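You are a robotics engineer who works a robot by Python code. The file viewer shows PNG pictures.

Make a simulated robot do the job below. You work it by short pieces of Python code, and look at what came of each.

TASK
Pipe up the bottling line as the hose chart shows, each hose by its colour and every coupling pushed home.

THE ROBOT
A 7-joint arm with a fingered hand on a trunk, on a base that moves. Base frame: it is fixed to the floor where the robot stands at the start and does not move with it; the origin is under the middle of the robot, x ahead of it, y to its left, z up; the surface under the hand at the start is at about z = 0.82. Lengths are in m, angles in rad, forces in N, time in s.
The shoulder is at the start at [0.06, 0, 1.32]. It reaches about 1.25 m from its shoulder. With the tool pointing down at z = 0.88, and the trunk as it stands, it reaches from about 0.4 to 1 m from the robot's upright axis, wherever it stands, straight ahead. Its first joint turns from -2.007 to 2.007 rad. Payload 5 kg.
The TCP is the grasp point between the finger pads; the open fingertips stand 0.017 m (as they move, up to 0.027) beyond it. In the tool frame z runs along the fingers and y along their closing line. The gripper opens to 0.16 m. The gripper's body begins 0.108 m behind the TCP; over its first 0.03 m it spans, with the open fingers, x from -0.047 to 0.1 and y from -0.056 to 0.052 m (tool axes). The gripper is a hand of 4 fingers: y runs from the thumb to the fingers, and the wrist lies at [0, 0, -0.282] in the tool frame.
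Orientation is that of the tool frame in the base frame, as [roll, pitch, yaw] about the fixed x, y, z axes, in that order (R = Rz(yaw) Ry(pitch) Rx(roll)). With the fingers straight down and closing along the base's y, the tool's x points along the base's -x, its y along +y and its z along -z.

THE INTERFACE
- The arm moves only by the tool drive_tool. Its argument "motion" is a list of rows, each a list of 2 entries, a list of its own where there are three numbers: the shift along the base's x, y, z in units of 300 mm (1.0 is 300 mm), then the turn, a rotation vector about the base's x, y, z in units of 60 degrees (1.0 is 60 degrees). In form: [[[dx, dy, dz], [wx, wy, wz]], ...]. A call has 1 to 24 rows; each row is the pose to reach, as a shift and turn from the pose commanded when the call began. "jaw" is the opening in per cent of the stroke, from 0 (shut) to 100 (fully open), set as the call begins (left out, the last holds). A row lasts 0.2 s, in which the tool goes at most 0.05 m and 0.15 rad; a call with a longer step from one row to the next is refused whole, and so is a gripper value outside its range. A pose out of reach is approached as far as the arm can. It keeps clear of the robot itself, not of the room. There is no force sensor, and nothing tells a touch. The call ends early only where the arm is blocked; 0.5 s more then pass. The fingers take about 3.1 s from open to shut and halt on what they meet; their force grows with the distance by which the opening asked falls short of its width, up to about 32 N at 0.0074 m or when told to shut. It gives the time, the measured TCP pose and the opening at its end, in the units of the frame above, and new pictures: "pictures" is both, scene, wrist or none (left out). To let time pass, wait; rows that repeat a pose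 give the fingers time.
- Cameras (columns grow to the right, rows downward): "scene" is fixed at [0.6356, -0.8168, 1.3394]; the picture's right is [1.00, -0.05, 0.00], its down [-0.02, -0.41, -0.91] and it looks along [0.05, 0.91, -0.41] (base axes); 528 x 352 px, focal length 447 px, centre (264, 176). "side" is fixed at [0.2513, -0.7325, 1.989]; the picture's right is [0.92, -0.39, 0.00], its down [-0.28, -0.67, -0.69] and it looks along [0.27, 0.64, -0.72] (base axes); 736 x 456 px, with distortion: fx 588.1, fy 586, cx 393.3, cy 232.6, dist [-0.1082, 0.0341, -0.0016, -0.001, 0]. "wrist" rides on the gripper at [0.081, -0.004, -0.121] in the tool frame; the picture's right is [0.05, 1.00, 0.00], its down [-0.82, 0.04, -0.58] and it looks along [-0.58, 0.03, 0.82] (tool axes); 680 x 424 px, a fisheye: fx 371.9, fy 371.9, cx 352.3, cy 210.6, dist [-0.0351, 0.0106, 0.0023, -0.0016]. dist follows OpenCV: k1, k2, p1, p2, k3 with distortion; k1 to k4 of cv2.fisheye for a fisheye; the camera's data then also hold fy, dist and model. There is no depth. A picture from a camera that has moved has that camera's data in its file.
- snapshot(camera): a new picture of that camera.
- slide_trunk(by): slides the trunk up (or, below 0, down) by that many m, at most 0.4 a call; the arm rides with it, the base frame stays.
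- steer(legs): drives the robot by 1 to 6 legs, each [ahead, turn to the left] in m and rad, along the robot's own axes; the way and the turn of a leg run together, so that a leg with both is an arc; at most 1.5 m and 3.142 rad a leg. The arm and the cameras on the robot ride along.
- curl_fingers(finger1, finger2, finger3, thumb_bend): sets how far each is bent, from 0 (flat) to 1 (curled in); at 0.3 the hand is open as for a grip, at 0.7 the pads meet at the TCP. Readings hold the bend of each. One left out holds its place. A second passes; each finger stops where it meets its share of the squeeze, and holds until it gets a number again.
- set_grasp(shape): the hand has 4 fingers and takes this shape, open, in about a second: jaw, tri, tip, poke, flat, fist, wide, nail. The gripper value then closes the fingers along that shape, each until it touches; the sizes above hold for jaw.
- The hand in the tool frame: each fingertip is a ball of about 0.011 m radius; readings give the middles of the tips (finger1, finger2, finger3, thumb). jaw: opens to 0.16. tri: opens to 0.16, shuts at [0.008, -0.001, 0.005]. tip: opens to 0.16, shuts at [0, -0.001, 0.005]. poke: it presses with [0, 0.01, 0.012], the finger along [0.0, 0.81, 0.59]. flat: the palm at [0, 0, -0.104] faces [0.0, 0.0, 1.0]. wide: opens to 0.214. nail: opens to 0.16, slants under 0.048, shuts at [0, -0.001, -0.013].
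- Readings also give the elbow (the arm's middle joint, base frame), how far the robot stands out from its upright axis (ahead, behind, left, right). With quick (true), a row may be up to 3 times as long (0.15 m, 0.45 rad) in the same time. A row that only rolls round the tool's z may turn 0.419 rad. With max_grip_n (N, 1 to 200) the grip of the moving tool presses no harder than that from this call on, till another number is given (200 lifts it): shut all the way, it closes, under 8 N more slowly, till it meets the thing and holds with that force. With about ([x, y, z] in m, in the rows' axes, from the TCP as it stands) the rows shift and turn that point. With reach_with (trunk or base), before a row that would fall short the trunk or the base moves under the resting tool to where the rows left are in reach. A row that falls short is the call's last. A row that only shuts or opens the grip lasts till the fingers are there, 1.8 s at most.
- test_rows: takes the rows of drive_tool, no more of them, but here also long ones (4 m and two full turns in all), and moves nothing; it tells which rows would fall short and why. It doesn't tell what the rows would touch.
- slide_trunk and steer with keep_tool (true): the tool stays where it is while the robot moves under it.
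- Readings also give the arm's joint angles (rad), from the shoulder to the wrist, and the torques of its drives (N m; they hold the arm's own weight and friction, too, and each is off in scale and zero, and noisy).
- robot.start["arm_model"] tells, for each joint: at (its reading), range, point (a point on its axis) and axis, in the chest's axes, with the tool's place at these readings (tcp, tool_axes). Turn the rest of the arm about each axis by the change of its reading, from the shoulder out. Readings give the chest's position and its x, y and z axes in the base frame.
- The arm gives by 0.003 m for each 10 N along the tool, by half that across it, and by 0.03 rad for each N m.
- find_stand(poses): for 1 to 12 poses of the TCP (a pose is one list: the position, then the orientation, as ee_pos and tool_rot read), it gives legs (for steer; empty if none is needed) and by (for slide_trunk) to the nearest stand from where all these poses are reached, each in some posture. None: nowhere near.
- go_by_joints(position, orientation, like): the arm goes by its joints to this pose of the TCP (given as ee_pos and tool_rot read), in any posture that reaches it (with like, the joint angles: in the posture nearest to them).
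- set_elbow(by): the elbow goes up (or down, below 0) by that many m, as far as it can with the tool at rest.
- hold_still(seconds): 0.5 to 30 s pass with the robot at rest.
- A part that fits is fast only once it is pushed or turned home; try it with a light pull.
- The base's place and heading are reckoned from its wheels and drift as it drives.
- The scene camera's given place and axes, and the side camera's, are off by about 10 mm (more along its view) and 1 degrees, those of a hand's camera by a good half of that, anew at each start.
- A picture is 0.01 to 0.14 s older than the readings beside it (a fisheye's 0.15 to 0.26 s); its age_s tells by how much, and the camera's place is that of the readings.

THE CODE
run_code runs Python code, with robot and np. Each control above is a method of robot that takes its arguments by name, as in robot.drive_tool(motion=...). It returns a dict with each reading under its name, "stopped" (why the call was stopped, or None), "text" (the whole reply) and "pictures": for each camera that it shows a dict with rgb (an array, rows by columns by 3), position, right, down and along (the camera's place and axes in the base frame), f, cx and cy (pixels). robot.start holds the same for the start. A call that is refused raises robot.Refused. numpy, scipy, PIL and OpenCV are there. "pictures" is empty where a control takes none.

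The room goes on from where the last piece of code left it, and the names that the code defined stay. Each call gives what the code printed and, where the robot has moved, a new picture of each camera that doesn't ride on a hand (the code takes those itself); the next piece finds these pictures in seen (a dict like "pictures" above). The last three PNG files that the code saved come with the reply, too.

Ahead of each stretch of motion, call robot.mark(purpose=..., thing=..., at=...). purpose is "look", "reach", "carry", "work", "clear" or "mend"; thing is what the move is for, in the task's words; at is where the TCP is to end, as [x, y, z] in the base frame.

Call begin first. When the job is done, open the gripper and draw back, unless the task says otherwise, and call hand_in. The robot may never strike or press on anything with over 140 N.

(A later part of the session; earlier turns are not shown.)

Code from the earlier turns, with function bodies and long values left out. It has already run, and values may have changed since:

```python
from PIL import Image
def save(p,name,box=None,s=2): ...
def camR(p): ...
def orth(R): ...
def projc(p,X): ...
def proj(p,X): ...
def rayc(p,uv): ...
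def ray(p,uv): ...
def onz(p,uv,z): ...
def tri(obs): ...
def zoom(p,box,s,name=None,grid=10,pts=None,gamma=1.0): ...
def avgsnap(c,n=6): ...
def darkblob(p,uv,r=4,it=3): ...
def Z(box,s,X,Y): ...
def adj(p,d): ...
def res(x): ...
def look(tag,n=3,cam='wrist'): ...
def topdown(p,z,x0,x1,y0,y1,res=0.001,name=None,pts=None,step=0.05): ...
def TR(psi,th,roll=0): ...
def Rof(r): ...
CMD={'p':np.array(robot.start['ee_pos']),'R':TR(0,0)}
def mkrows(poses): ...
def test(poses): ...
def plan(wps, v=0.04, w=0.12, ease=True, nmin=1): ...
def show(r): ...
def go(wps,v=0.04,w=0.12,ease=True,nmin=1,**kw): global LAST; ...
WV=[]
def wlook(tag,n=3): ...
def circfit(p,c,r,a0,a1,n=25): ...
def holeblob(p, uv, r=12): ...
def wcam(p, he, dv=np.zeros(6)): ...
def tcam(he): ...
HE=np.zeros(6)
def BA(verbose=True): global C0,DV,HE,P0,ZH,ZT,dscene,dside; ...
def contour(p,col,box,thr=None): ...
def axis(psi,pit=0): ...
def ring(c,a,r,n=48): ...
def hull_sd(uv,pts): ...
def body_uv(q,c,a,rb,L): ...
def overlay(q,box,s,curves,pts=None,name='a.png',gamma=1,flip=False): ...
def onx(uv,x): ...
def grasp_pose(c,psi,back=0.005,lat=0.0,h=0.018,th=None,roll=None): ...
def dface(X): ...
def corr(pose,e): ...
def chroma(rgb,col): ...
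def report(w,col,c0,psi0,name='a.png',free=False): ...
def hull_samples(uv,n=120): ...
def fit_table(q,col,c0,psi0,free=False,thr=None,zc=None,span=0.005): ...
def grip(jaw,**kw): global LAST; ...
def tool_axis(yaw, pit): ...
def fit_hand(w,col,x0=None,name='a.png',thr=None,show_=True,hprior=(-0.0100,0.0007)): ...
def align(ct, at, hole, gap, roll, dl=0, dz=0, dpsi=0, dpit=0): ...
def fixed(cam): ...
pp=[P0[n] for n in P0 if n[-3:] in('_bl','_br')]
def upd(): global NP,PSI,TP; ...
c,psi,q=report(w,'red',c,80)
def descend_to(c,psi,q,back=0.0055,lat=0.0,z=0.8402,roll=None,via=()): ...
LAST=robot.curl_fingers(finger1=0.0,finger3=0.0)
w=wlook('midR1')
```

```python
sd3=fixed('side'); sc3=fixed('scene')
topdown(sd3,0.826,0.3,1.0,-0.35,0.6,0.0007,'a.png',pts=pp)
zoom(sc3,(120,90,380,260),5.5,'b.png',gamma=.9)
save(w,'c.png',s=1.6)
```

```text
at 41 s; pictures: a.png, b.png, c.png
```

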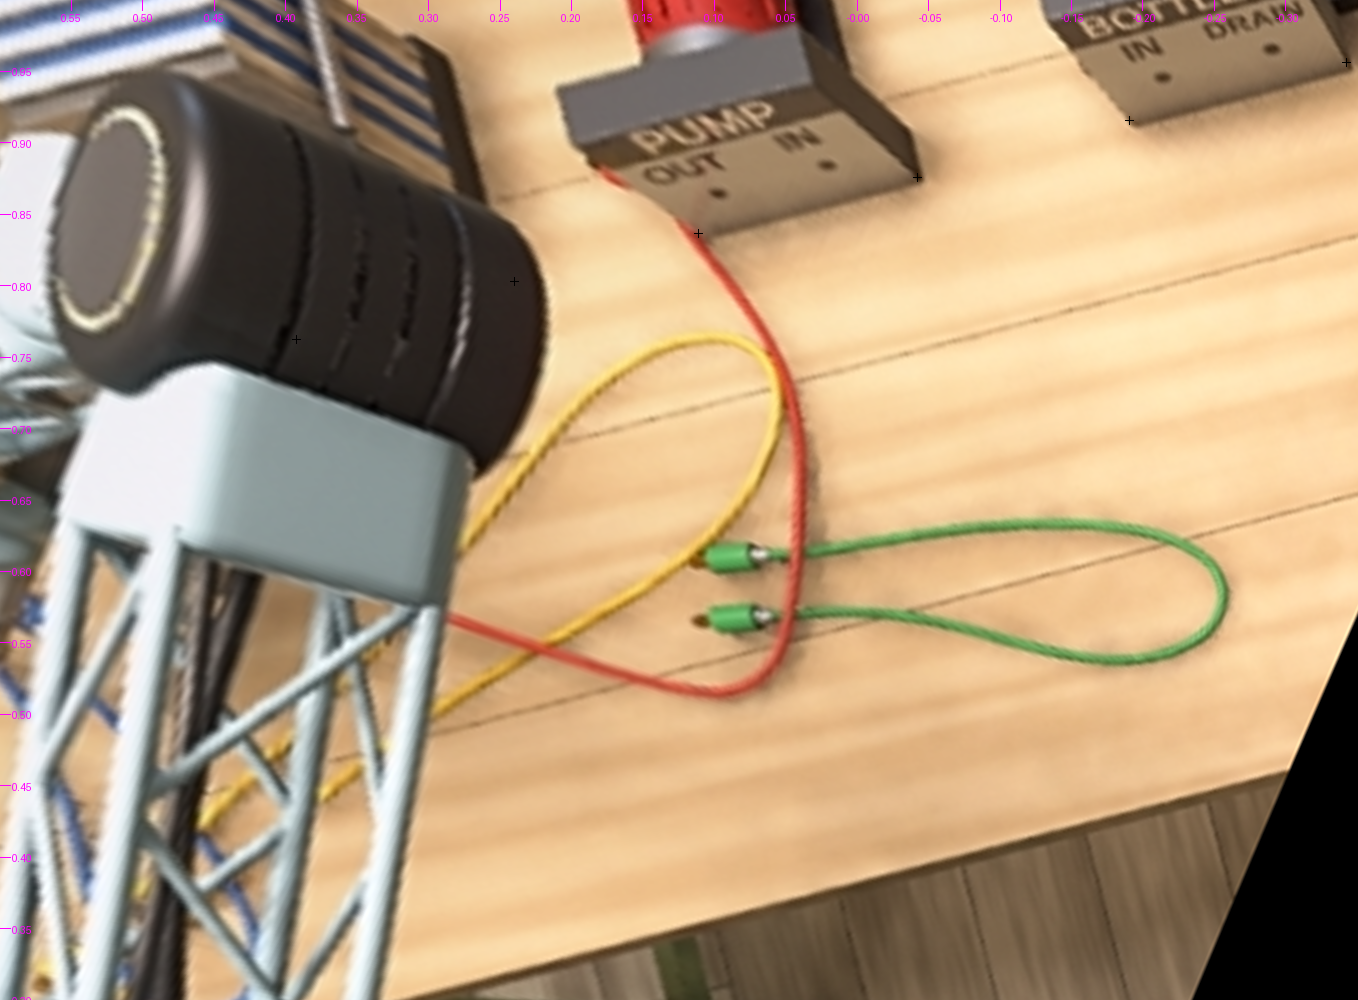

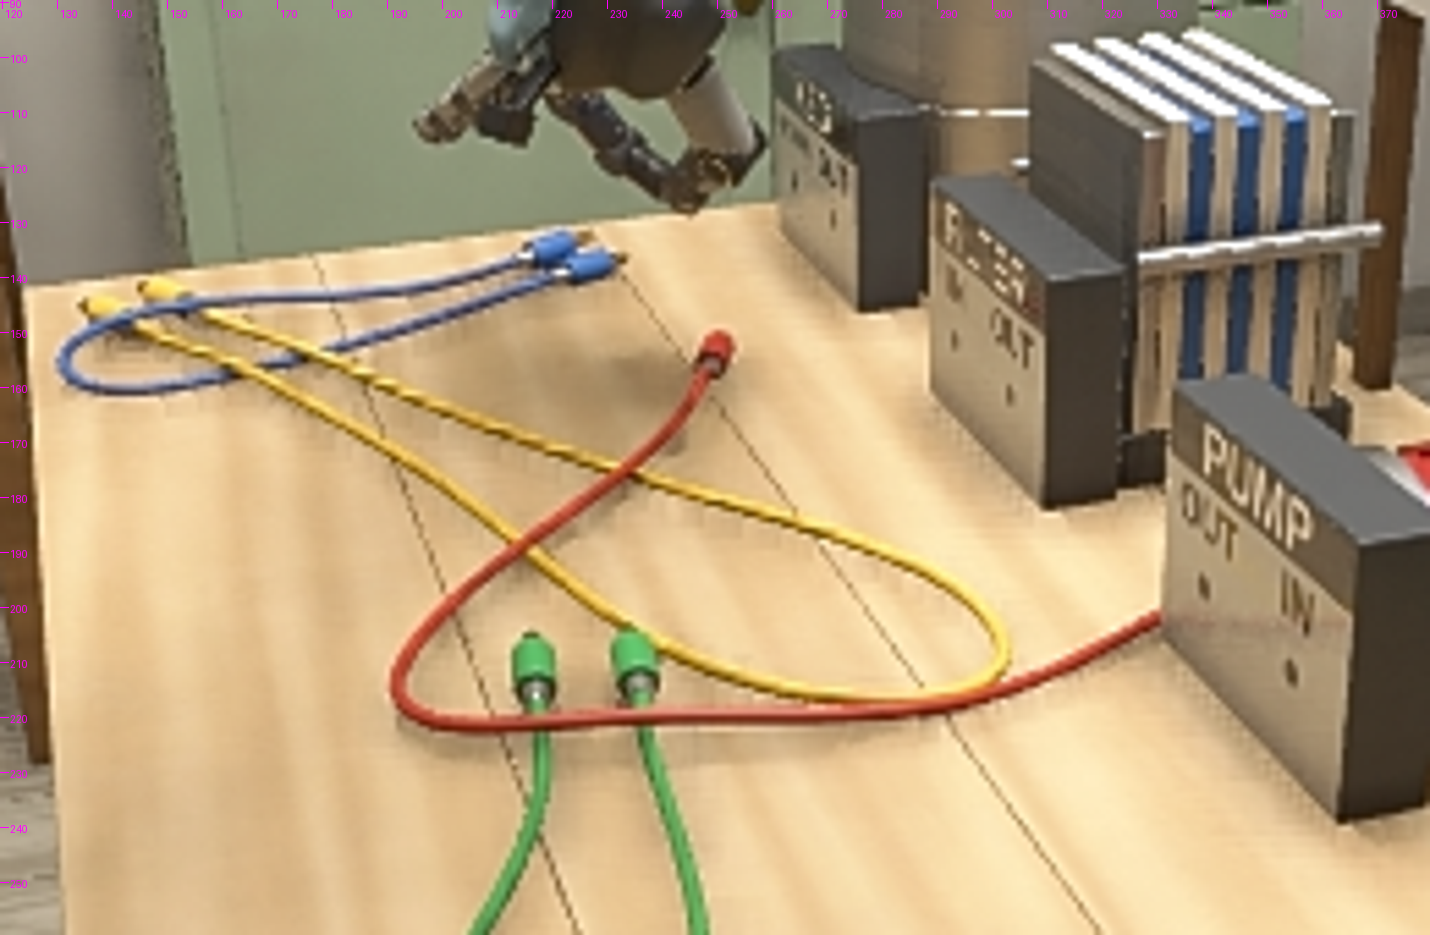

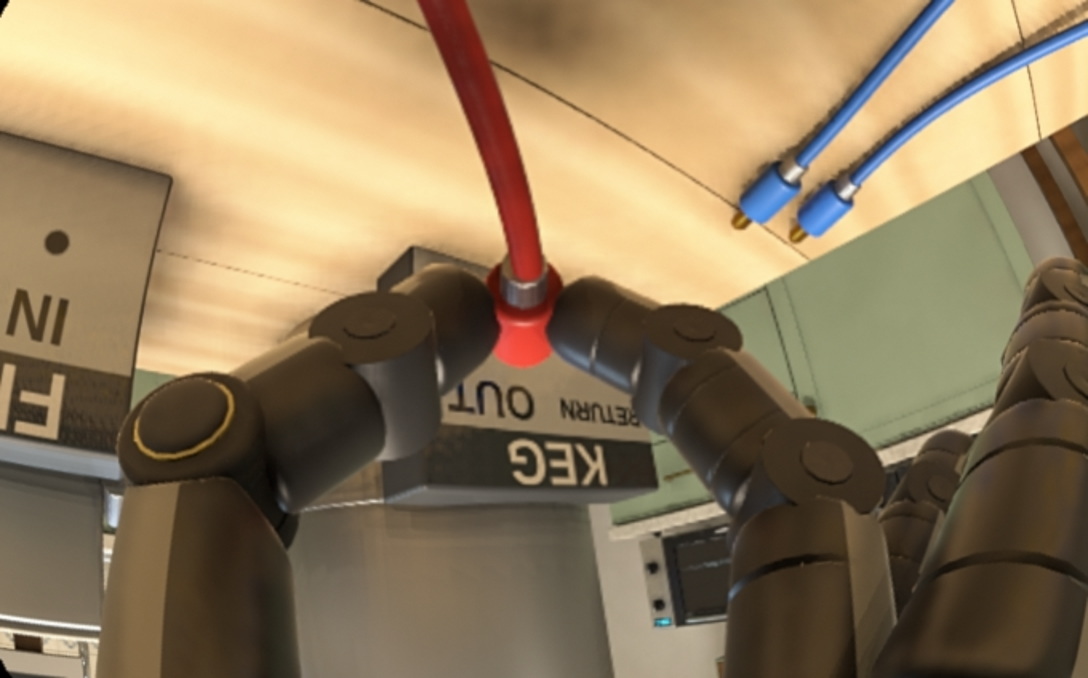

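```python
w2=look('now'); zoom(w2,(160,70,520,300),4,'a.png',gamma=.7)
def strip(ws,name,box=(280,140,380,245),s=4):
    ims=[zoom(x,box,s,gamma=.75) for x in ws]; W=sum(i.width for i in ims); o=Image.new('RGB',(W,ims[0].height)); x=0
    for i in ims: o.paste(i,(x,0)); x+=i.width
    o.save(name)
strip([WV[-3],WV[-2],WV[-1],w2],'b.png')
r=robot.test_rows(motion=[[[0,0,0],[0,0,0]]]); print(r['text']); print({k:v for k,v in r.items() if k!='text'})
```

```text
every row is in reach
fingertips at the last pose, as now bent (base frame): [[0.504, 0.483, 0.949], [0.624, 0.441, 0.928], [0.538, 0.522, 0.979], [0.637, 0.432, 0.925]]
{'stopped': None, 'every row is in reach': '', 'fingertips at the last pose, as now bent (base frame)': [[0.504, 0.483, 0.949], [0.624, 0.441, 0.928], [0.538, 0.522, 0.979], [0.637, 0.432, 0.925]], 'pictures': {}}
at 42 s; pictures: scene, side, a.png, b.png
```

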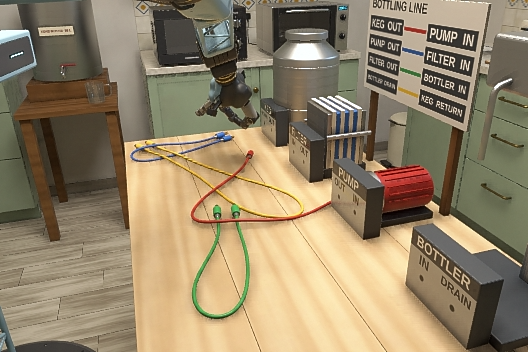

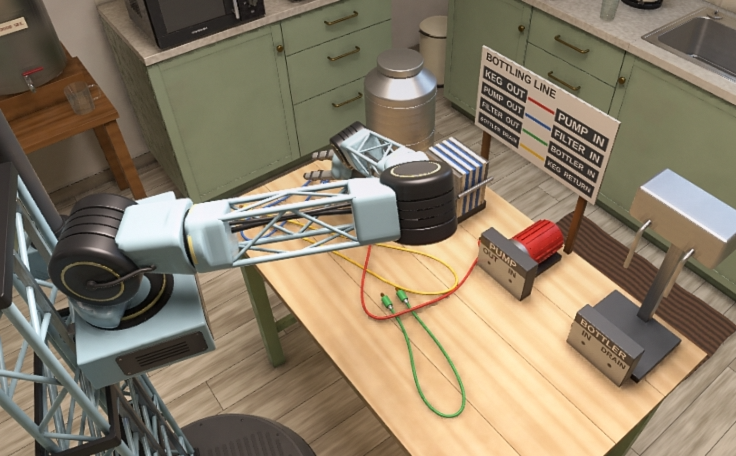

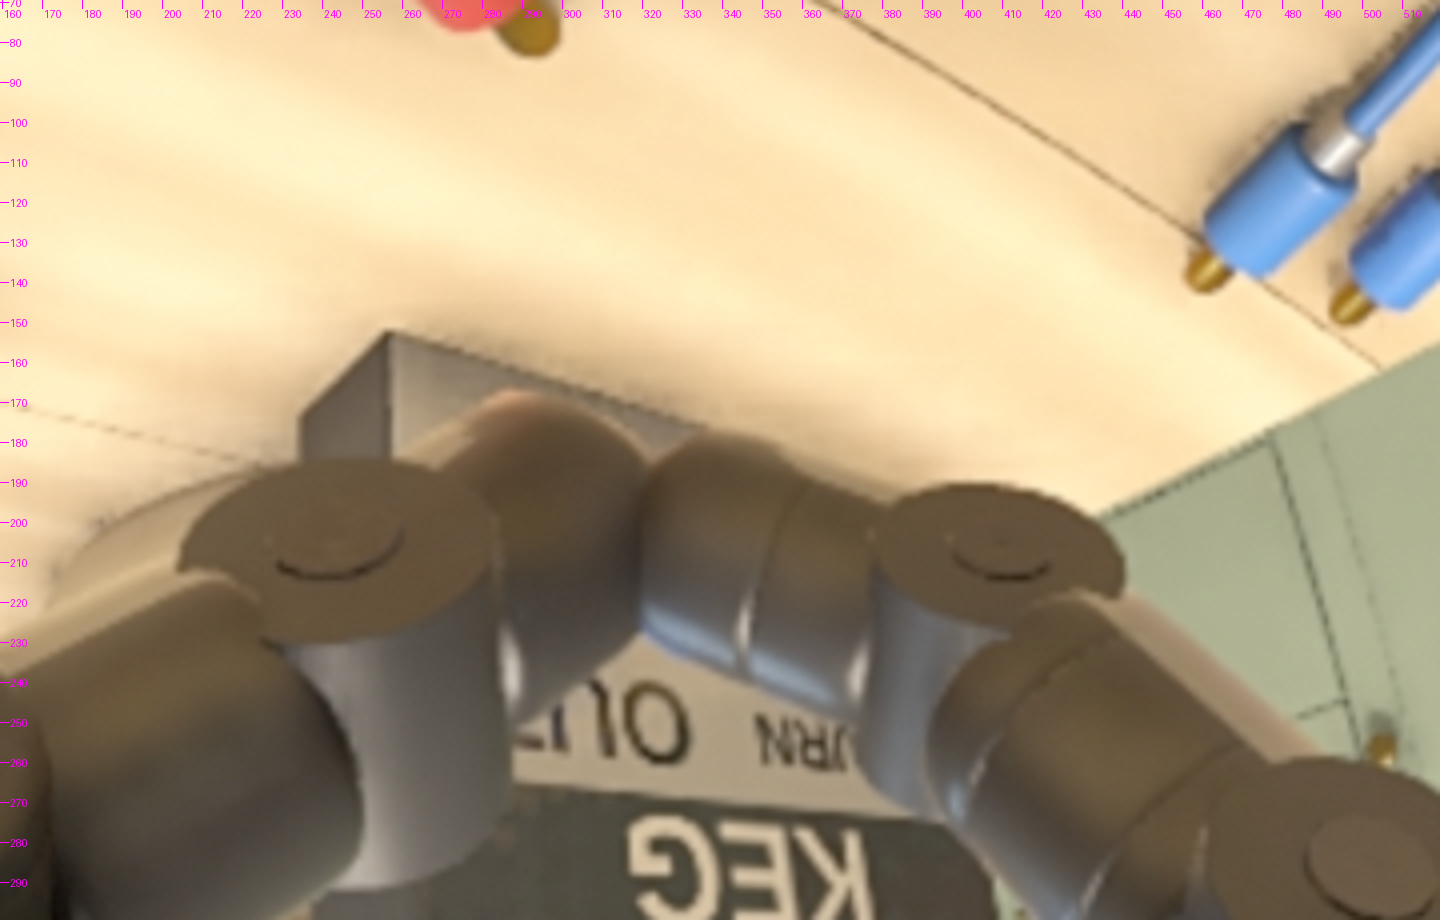

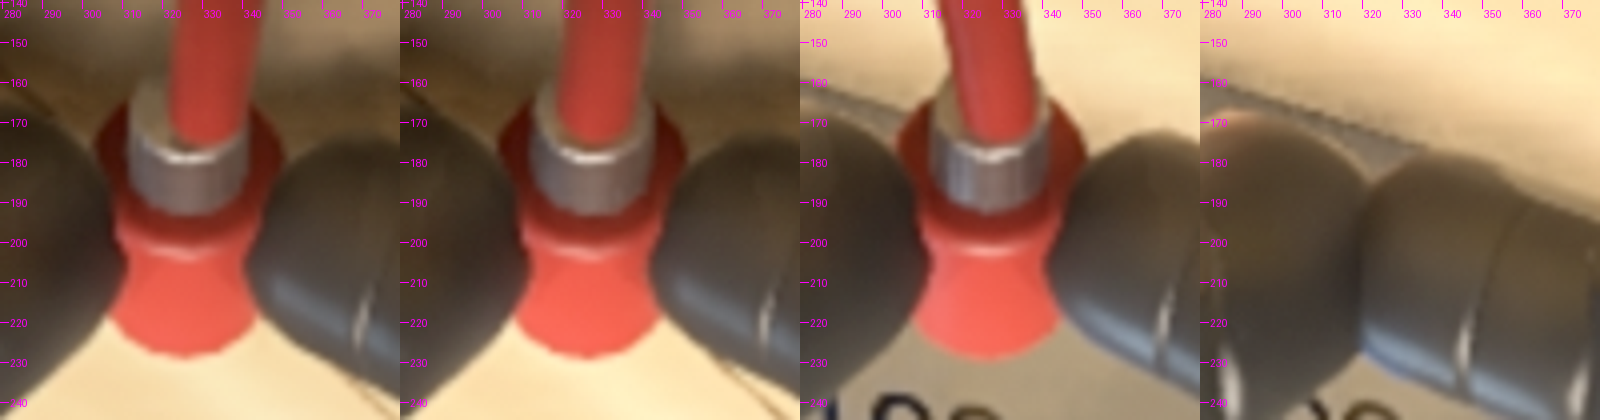

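```python
sc4=fixed('scene'); zoom(sc4,(225,135,275,185),16,'b.png',gamma=.9)
q=wcam(dict(w2,ee=np.array(LAST['ee_pos'])),HE); 
c,a,rb,L,psi,e_,pts=fit_table(sc4,'red',np.array([0.645,0.415]),75,span=.02); print(c,psi,e_)
c,a,rb,L,psi,e_,pts=fit_table(q,'red',c,psi,span=.01); print(c,psi,e_)
overlay(q,(180,0,380,120),6,[body_uv(q,c,a,rb,L)],pts,'a.png')
```

```text
[0.6434 0.4224 0.8294] 66.90194117153627 0.9166512452889343
[0.6497 0.4339 0.8294] 79.3692122751874 0.6970860173009376
at 42 s; pictures: b.png, a.png
```

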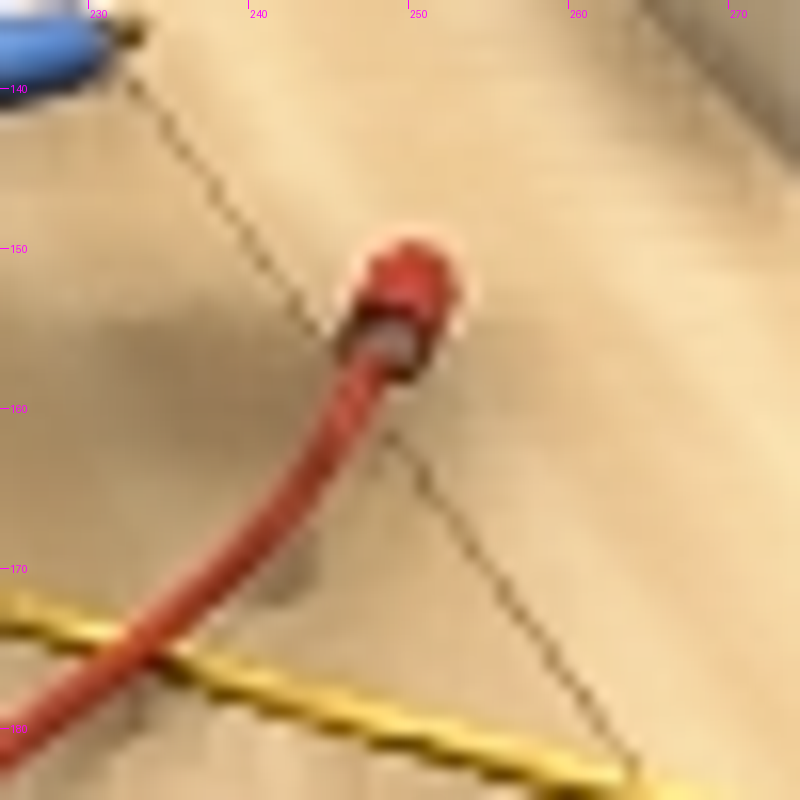

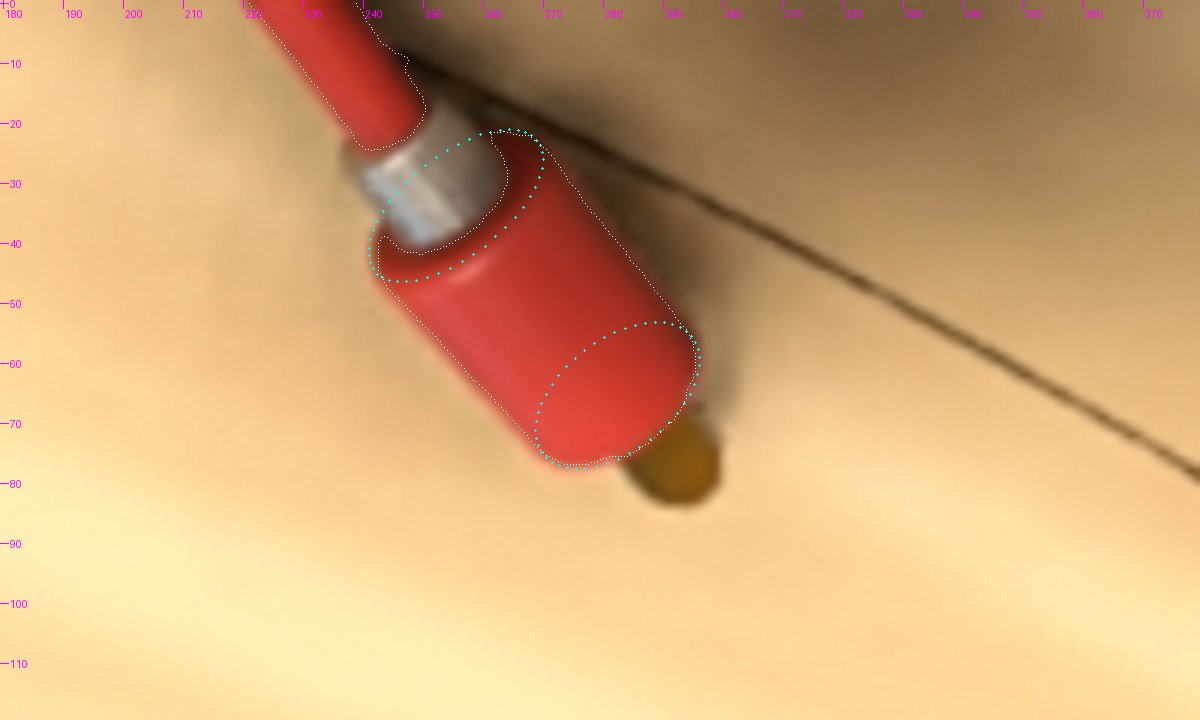

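```python
robot.mark(purpose='mend',thing='red hose coupling',at=[0.647,0.425,0.83])
LAST=robot.set_grasp(shape='nail'); show(LAST)
c=np.array([0.649,0.432,0.829])
go([((0.63,0.432,0.915),TR(68,31,5)),grasp_pose(c,79,back=0.002,h=0.06)],v=0.007,w=.04,jaw=18); print(LAST['grip_width'],LAST['shape'])
w=wlook('nail'); save(w,'a.png',s=2); zoom(w,(160,70,520,300),4,'b.png',gamma=.6)
zoom(fixed('scene'),(190,90,290,180),11,'c.png',gamma=.7)
```

```text
t 42.5 stopped None pos [0.6253, 0.4402, 0.9285] err mm [ 0.3  0.2 -1.5] rot err [0.0035 0.0024 0.002 ]
  bend [0.0, 0.34, 0.01, 0.33] tips [[0.0303, 0.125, -0.0153], [-0.0002, 0.081, 0.0097], [-0.0305, 0.1248, -0.0149], [0.0005, -0.083, 0.0073]]
  q [0.333, 1.484, 1.157, 1.932, -1.95, 0.635, -0.686] tau [-0.17, -37.82, 23.08, -1.85, -0.26, -1.04, 0.24] elbow [0.544, -0.125, 1.3563]
t 45.6 stopped None pos [0.6505, 0.4268, 0.8791] err mm [ 2.3 -0.6 -1.3] rot err [ 0.0038 -0.0014 -0.0012]
  bend [0.01, 0.69, 0.03, 0.53] tips [[0.0303, 0.125, -0.0153], [-0.0004, 0.0242, -0.0119], [-0.0293, 0.124, -0.0146], [0.0002, -0.0294, -0.0125]]
  q [0.29, 1.457, 1.035, 1.806, -1.677, 0.483, -1.382] tau [-0.17, -39.82, 21.65, -1.16, -0.18, -1.23, 0.23] elbow [0.5502, -0.1059, 1.3607]
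0.0295 nail
at 46 s; pictures: scene, side, a.png, b.png, c.png
```

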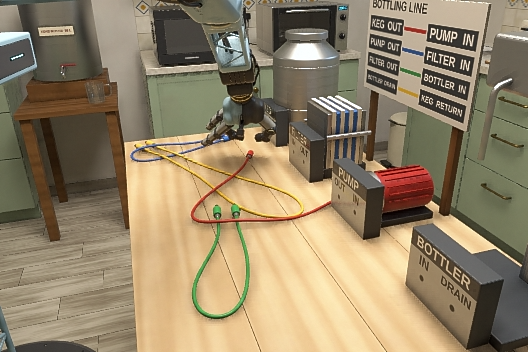

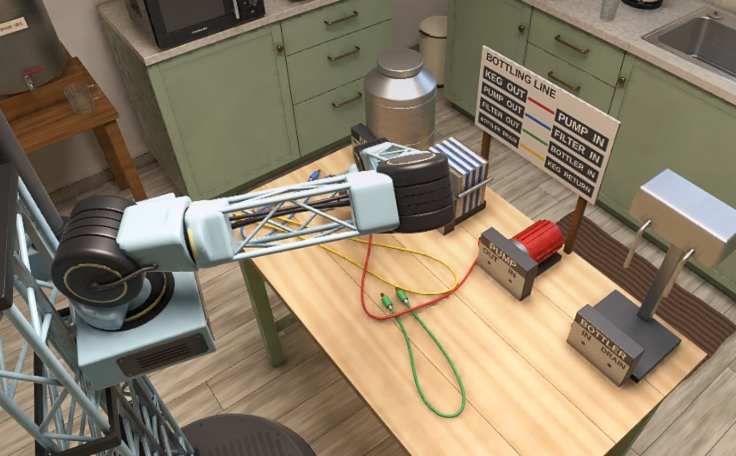

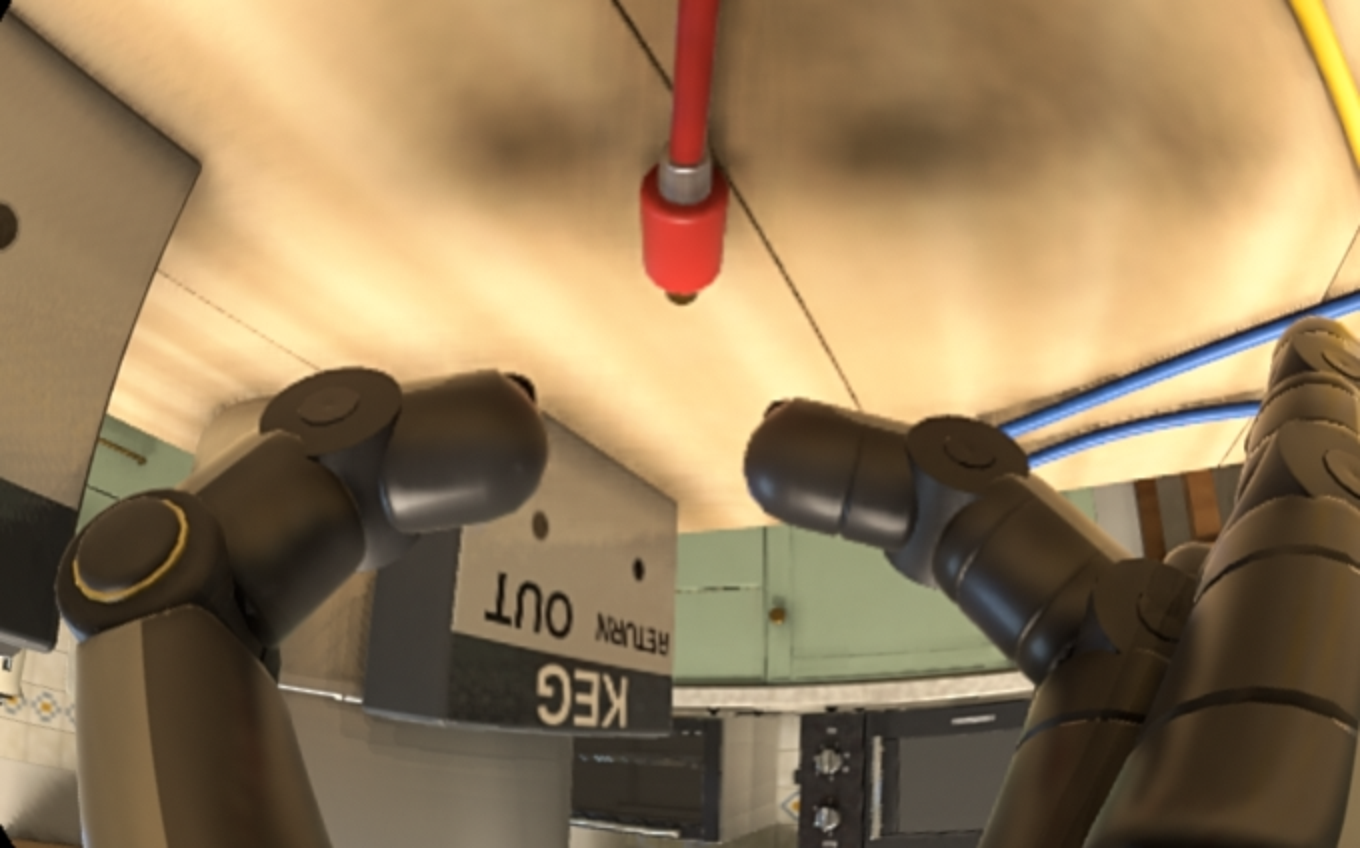

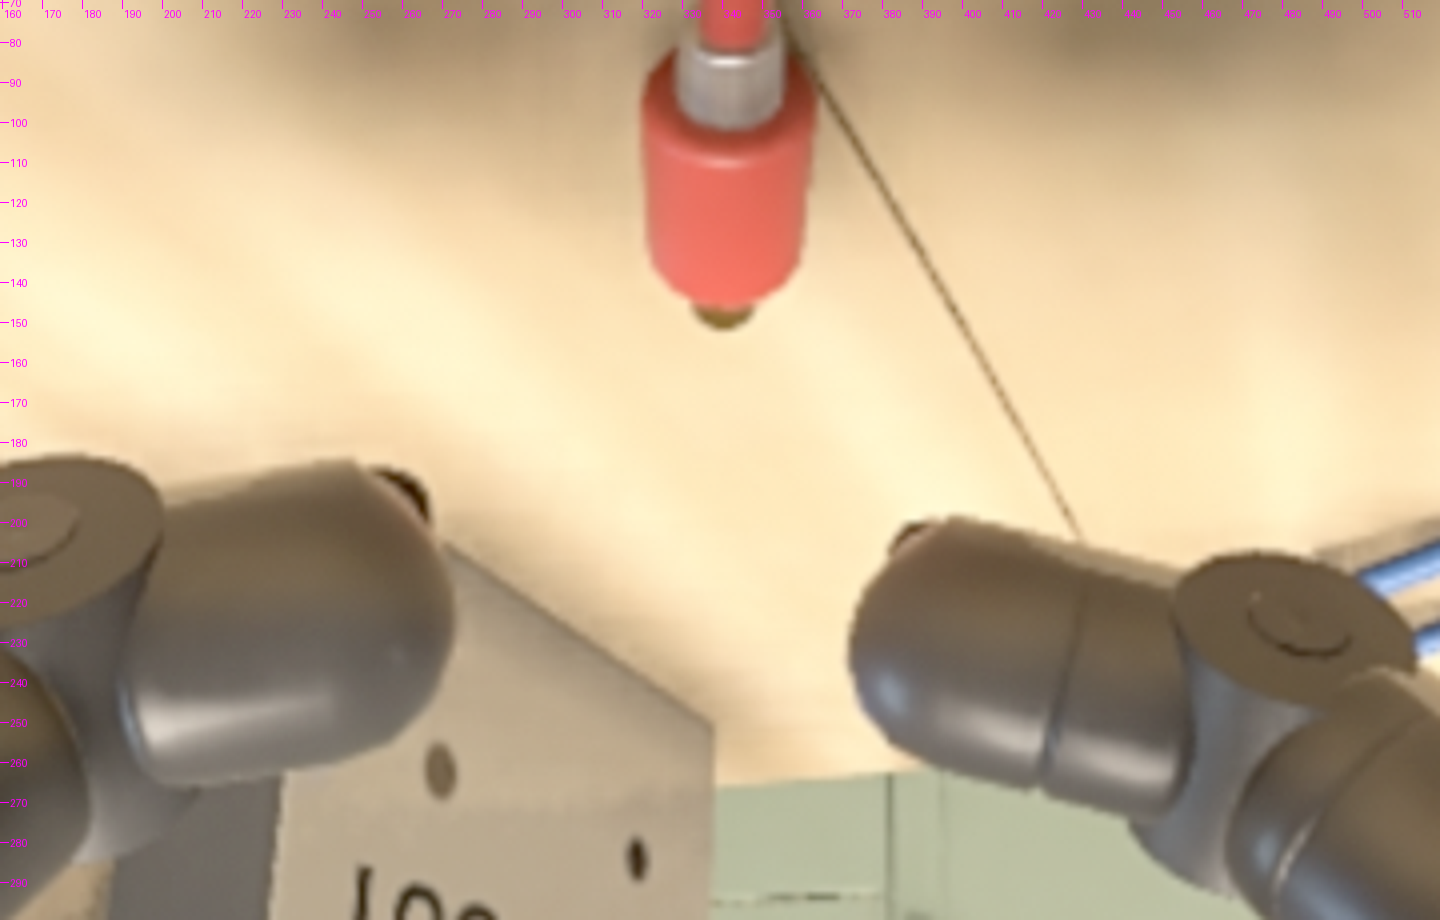

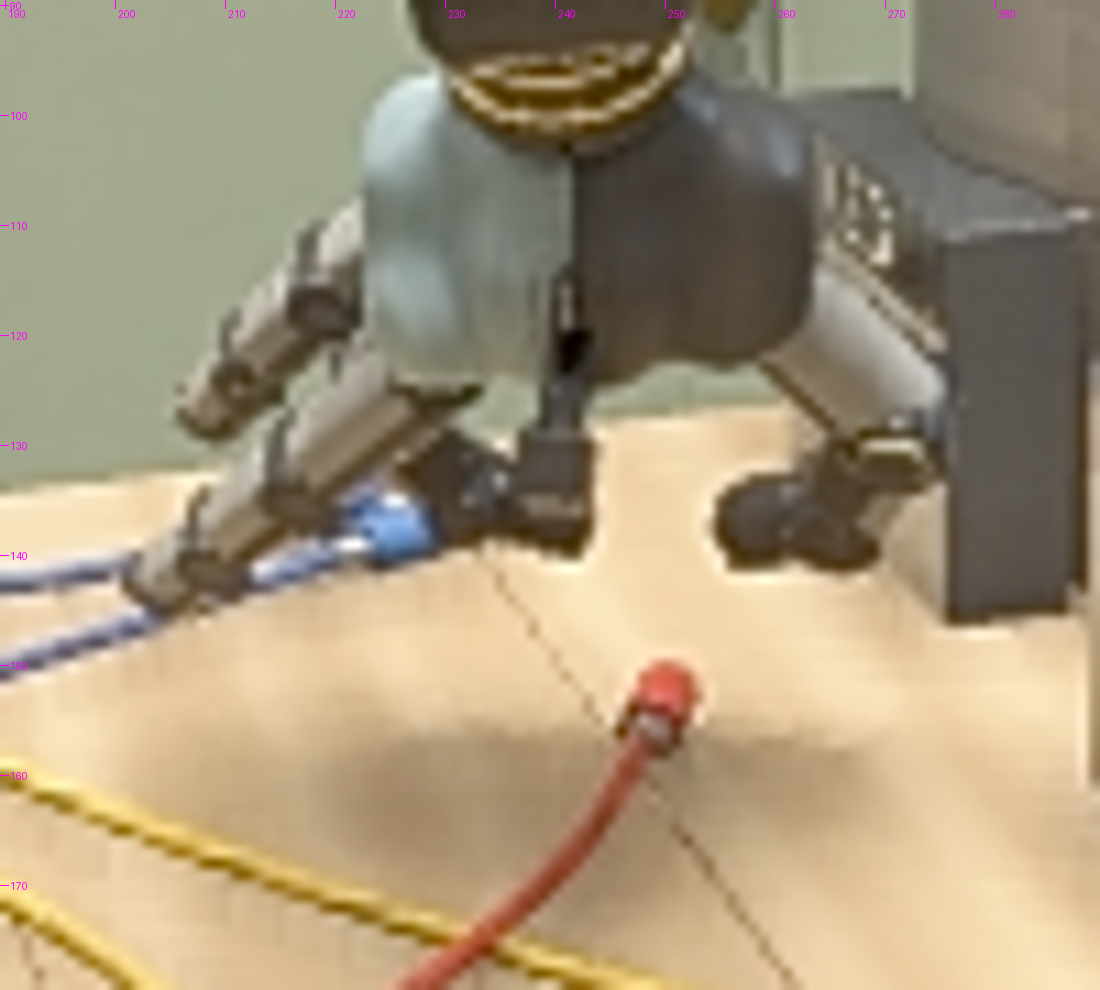

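```python
c,psi,q=report(w,'red',c,79,'b.png'); print(q['tcp']-CMD['p'])
LAST=robot.set_grasp(shape='tip'); show(LAST)
grip(19)
w=wlook('tipagain'); c,psi,q=report(w,'red',c,79,'a.png'); print(q['tcp']-CMD['p'])
```

```text
plug [0.6498 0.434  0.8294] 78.8 0.0088 0.028 0.71 tool [0.0192 0.0004 0.0466]
1 along -0.0135 lat 0.023 h 0.0695
3 along -0.0143 lat -0.0306 h 0.069
0 along -0.0418 lat 0.1239 h 0.0579
[ 0.0012 -0.0011 -0.0012]
t 46.5 stopped None pos [0.6507, 0.4269, 0.8789] err mm [ 2.5 -0.5 -1.5] rot err [ 0.0038 -0.0014 -0.0022]
  bend [0.01, 0.31, 0.01, 0.32] tips [[0.0303, 0.125, -0.0153], [0.0004, 0.0887, 0.0073], [-0.0301, 0.1257, -0.015], [-0.0003, -0.088, 0.0059]]
  q [0.288, 1.457, 1.035, 1.806, -1.679, 0.483, -1.381] tau [-0.98, -40.54, 21.04, -2.08, 0.09, -1.28, 0.26] elbow [0.5502, -0.1059, 1.3607]
t 49.8 stopped None pos [0.6507, 0.4268, 0.8789] err mm [ 2.5 -0.6 -1.5] rot err [ 0.0038 -0.0014 -0.0022]
  bend [0.01, 0.65, 0.02, 0.63] tips [[0.0304, 0.1242, -0.0142], [-0.0004, 0.0206, 0.0051], [-0.0303, 0.1241, -0.0129], [-0.0002, -0.0259, 0.003]]
  q [0.288, 1.457, 1.035, 1.806, -1.679, 0.483, -1.381] tau [-1.08, -39.49, 21.54, -1.61, -0.05, -1.26, 0.26] elbow [0.5502, -0.1059, 1.3607]
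  width 0.0278
plug [0.6498 0.4342 0.8294] 78.5 0.0088 0.028 0.69 tool [0.019  0.0007 0.0465]
1 along -0.0049 lat 0.0193 h 0.0547
3 along -0.0058 lat -0.0272 h 0.0558
0 along -0.0419 lat 0.1227 h 0.0566
[ 0.0014 -0.0011 -0.0014]
at 50 s; pictures: scene, side, b.png, a.png
```

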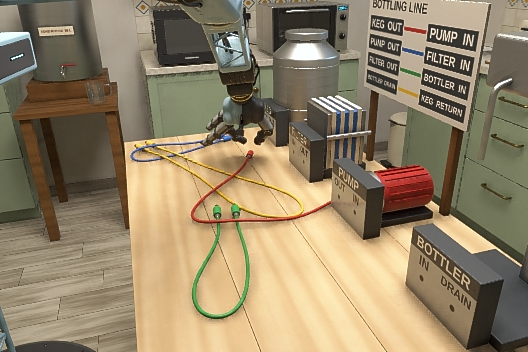

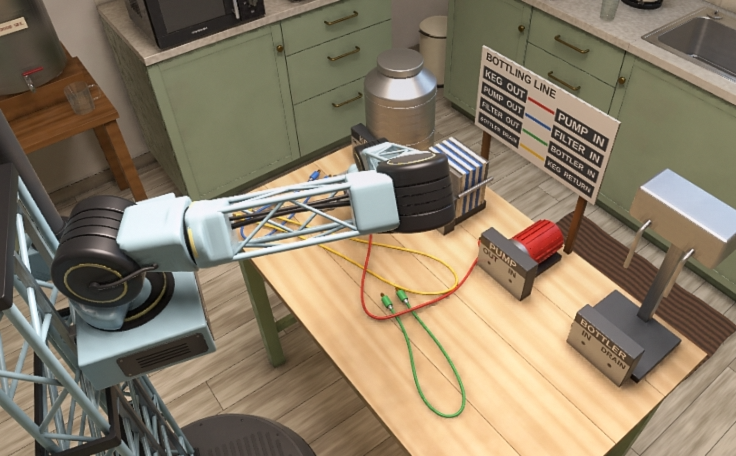

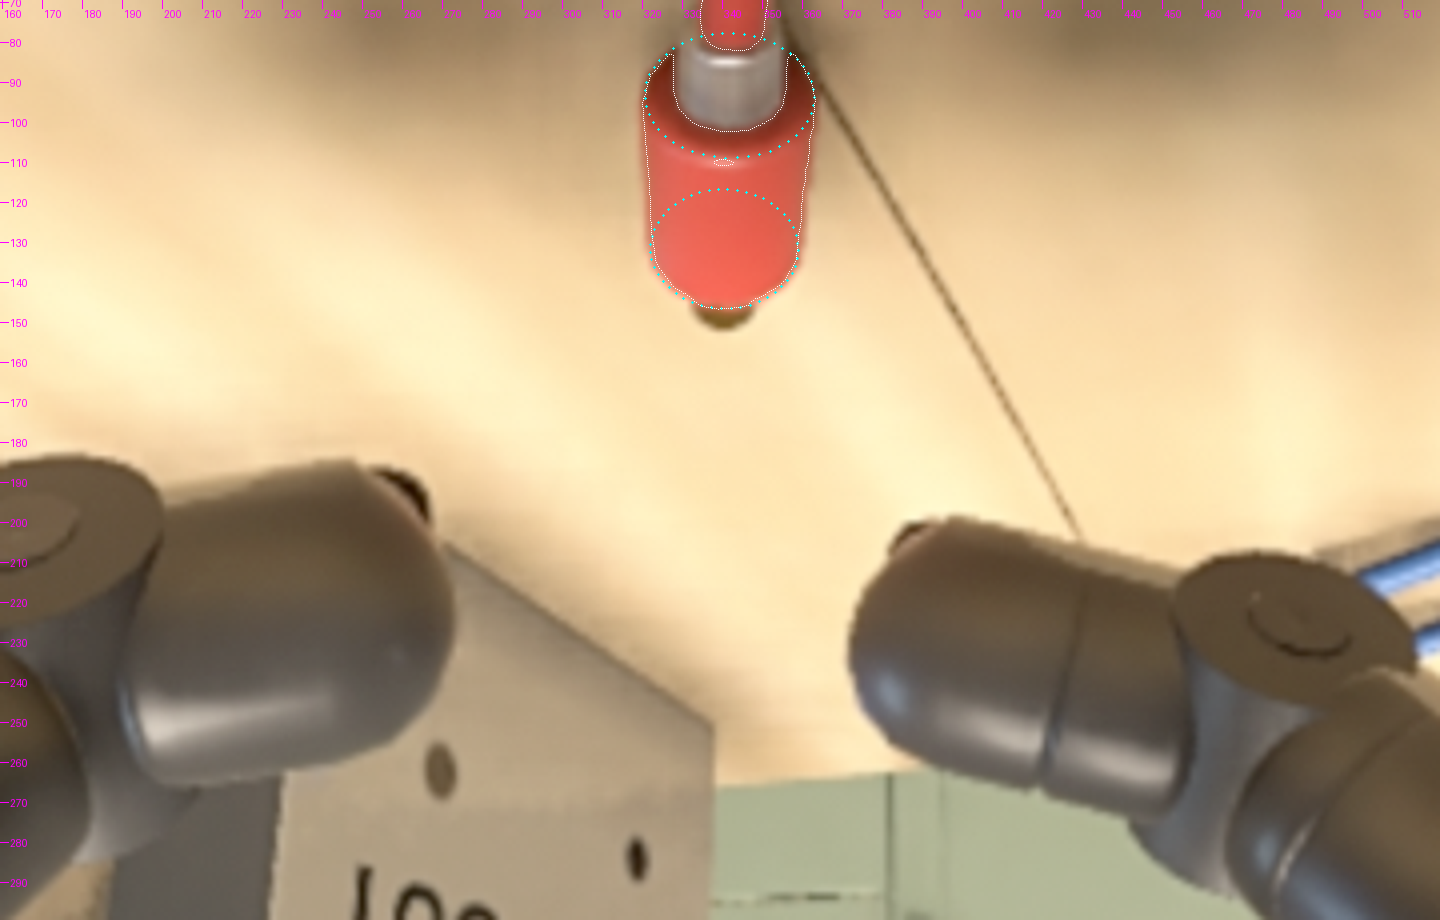

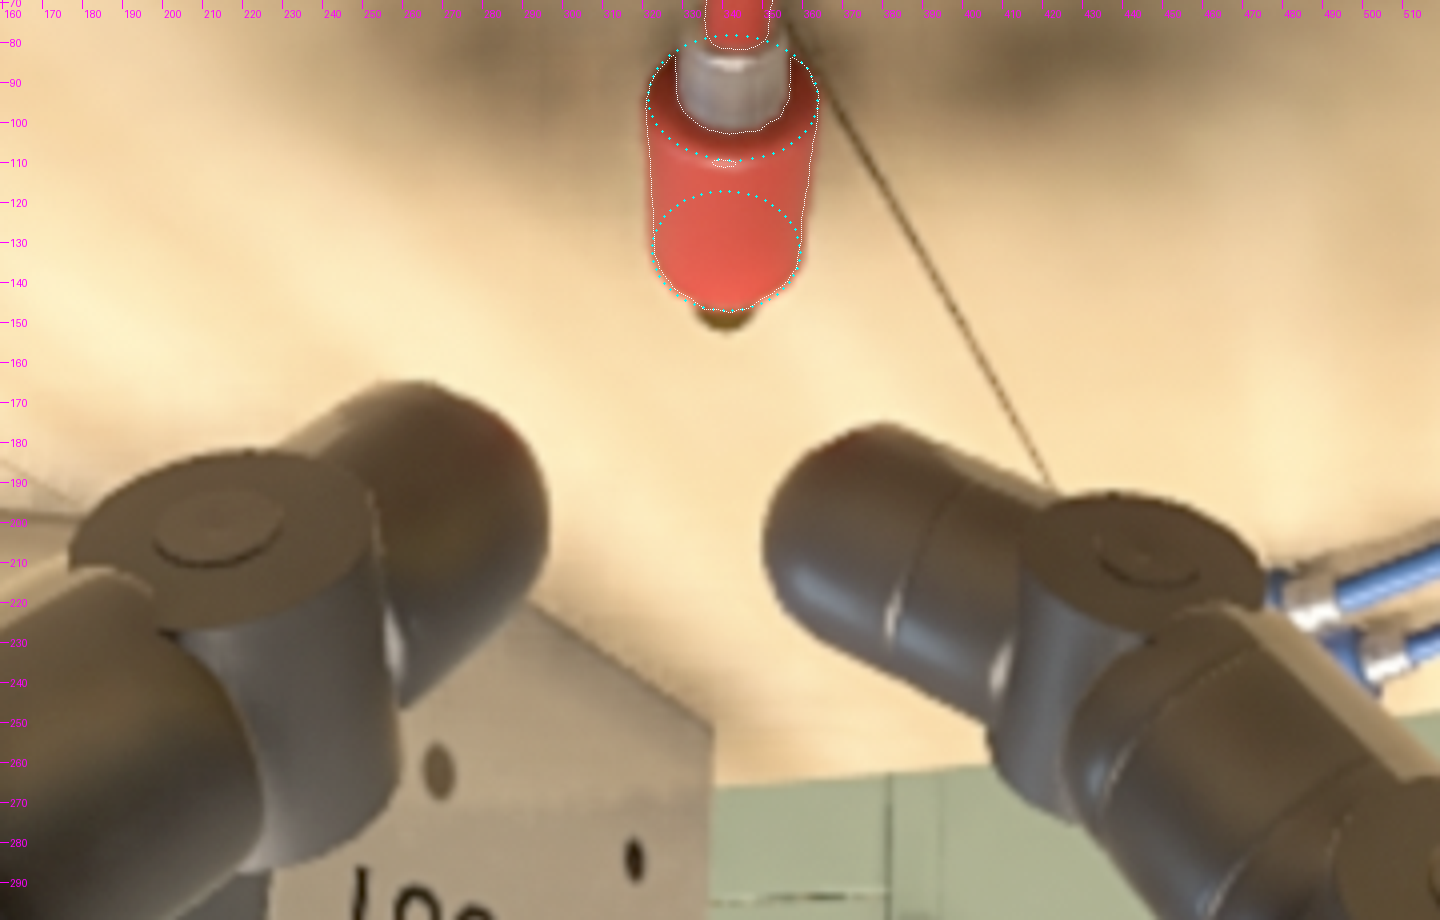

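```python
descend_to(c,psi,q,back=0.002,z=0.8400)
w=wlook('downR1f'); c,psi,q=report(w,'red',c,psi,'a.png'); 
xg,ct,at=fit_hand(w,'red',name='b.png')
```

```text
t 51.1 stopped None pos [0.6482, 0.4295, 0.841] err mm [ 2.7 -1.5  1. ] rot err [ 0.0069 -0.0012  0.0019]
  bend [0.01, 0.62, 0.01, 0.62] tips [[0.03, 0.1251, -0.0151], [0.0, 0.0259, 0.0058], [-0.0303, 0.1241, -0.0129], [0.0004, -0.0269, 0.0039]]
  q [0.264, 1.527, 0.995, 1.759, -1.773, 0.459, -1.332] tau [-0.31, -37.69, 18.1, -1.33, 0.06, -0.78, 0.31] elbow [0.5536, -0.0946, 1.3338]
plug [0.6467 0.4285 0.8294] 80.8 0.0088 0.028 1.56 tool [0.0071 0.     0.0088]
1 along 0.0055 lat 0.0256 h 0.0156
3 along 0.0021 lat -0.0271 h 0.0164
0 along -0.027 lat 0.1261 h 0.019
in hand: fwd,left,up mm [  2.   -1.5 -10.3] yaw -3.9 pitch 24.4 score 1.61 tip [29.7 -3.4  2.3]
at 51 s; pictures: scene, side, a.png, b.png
```

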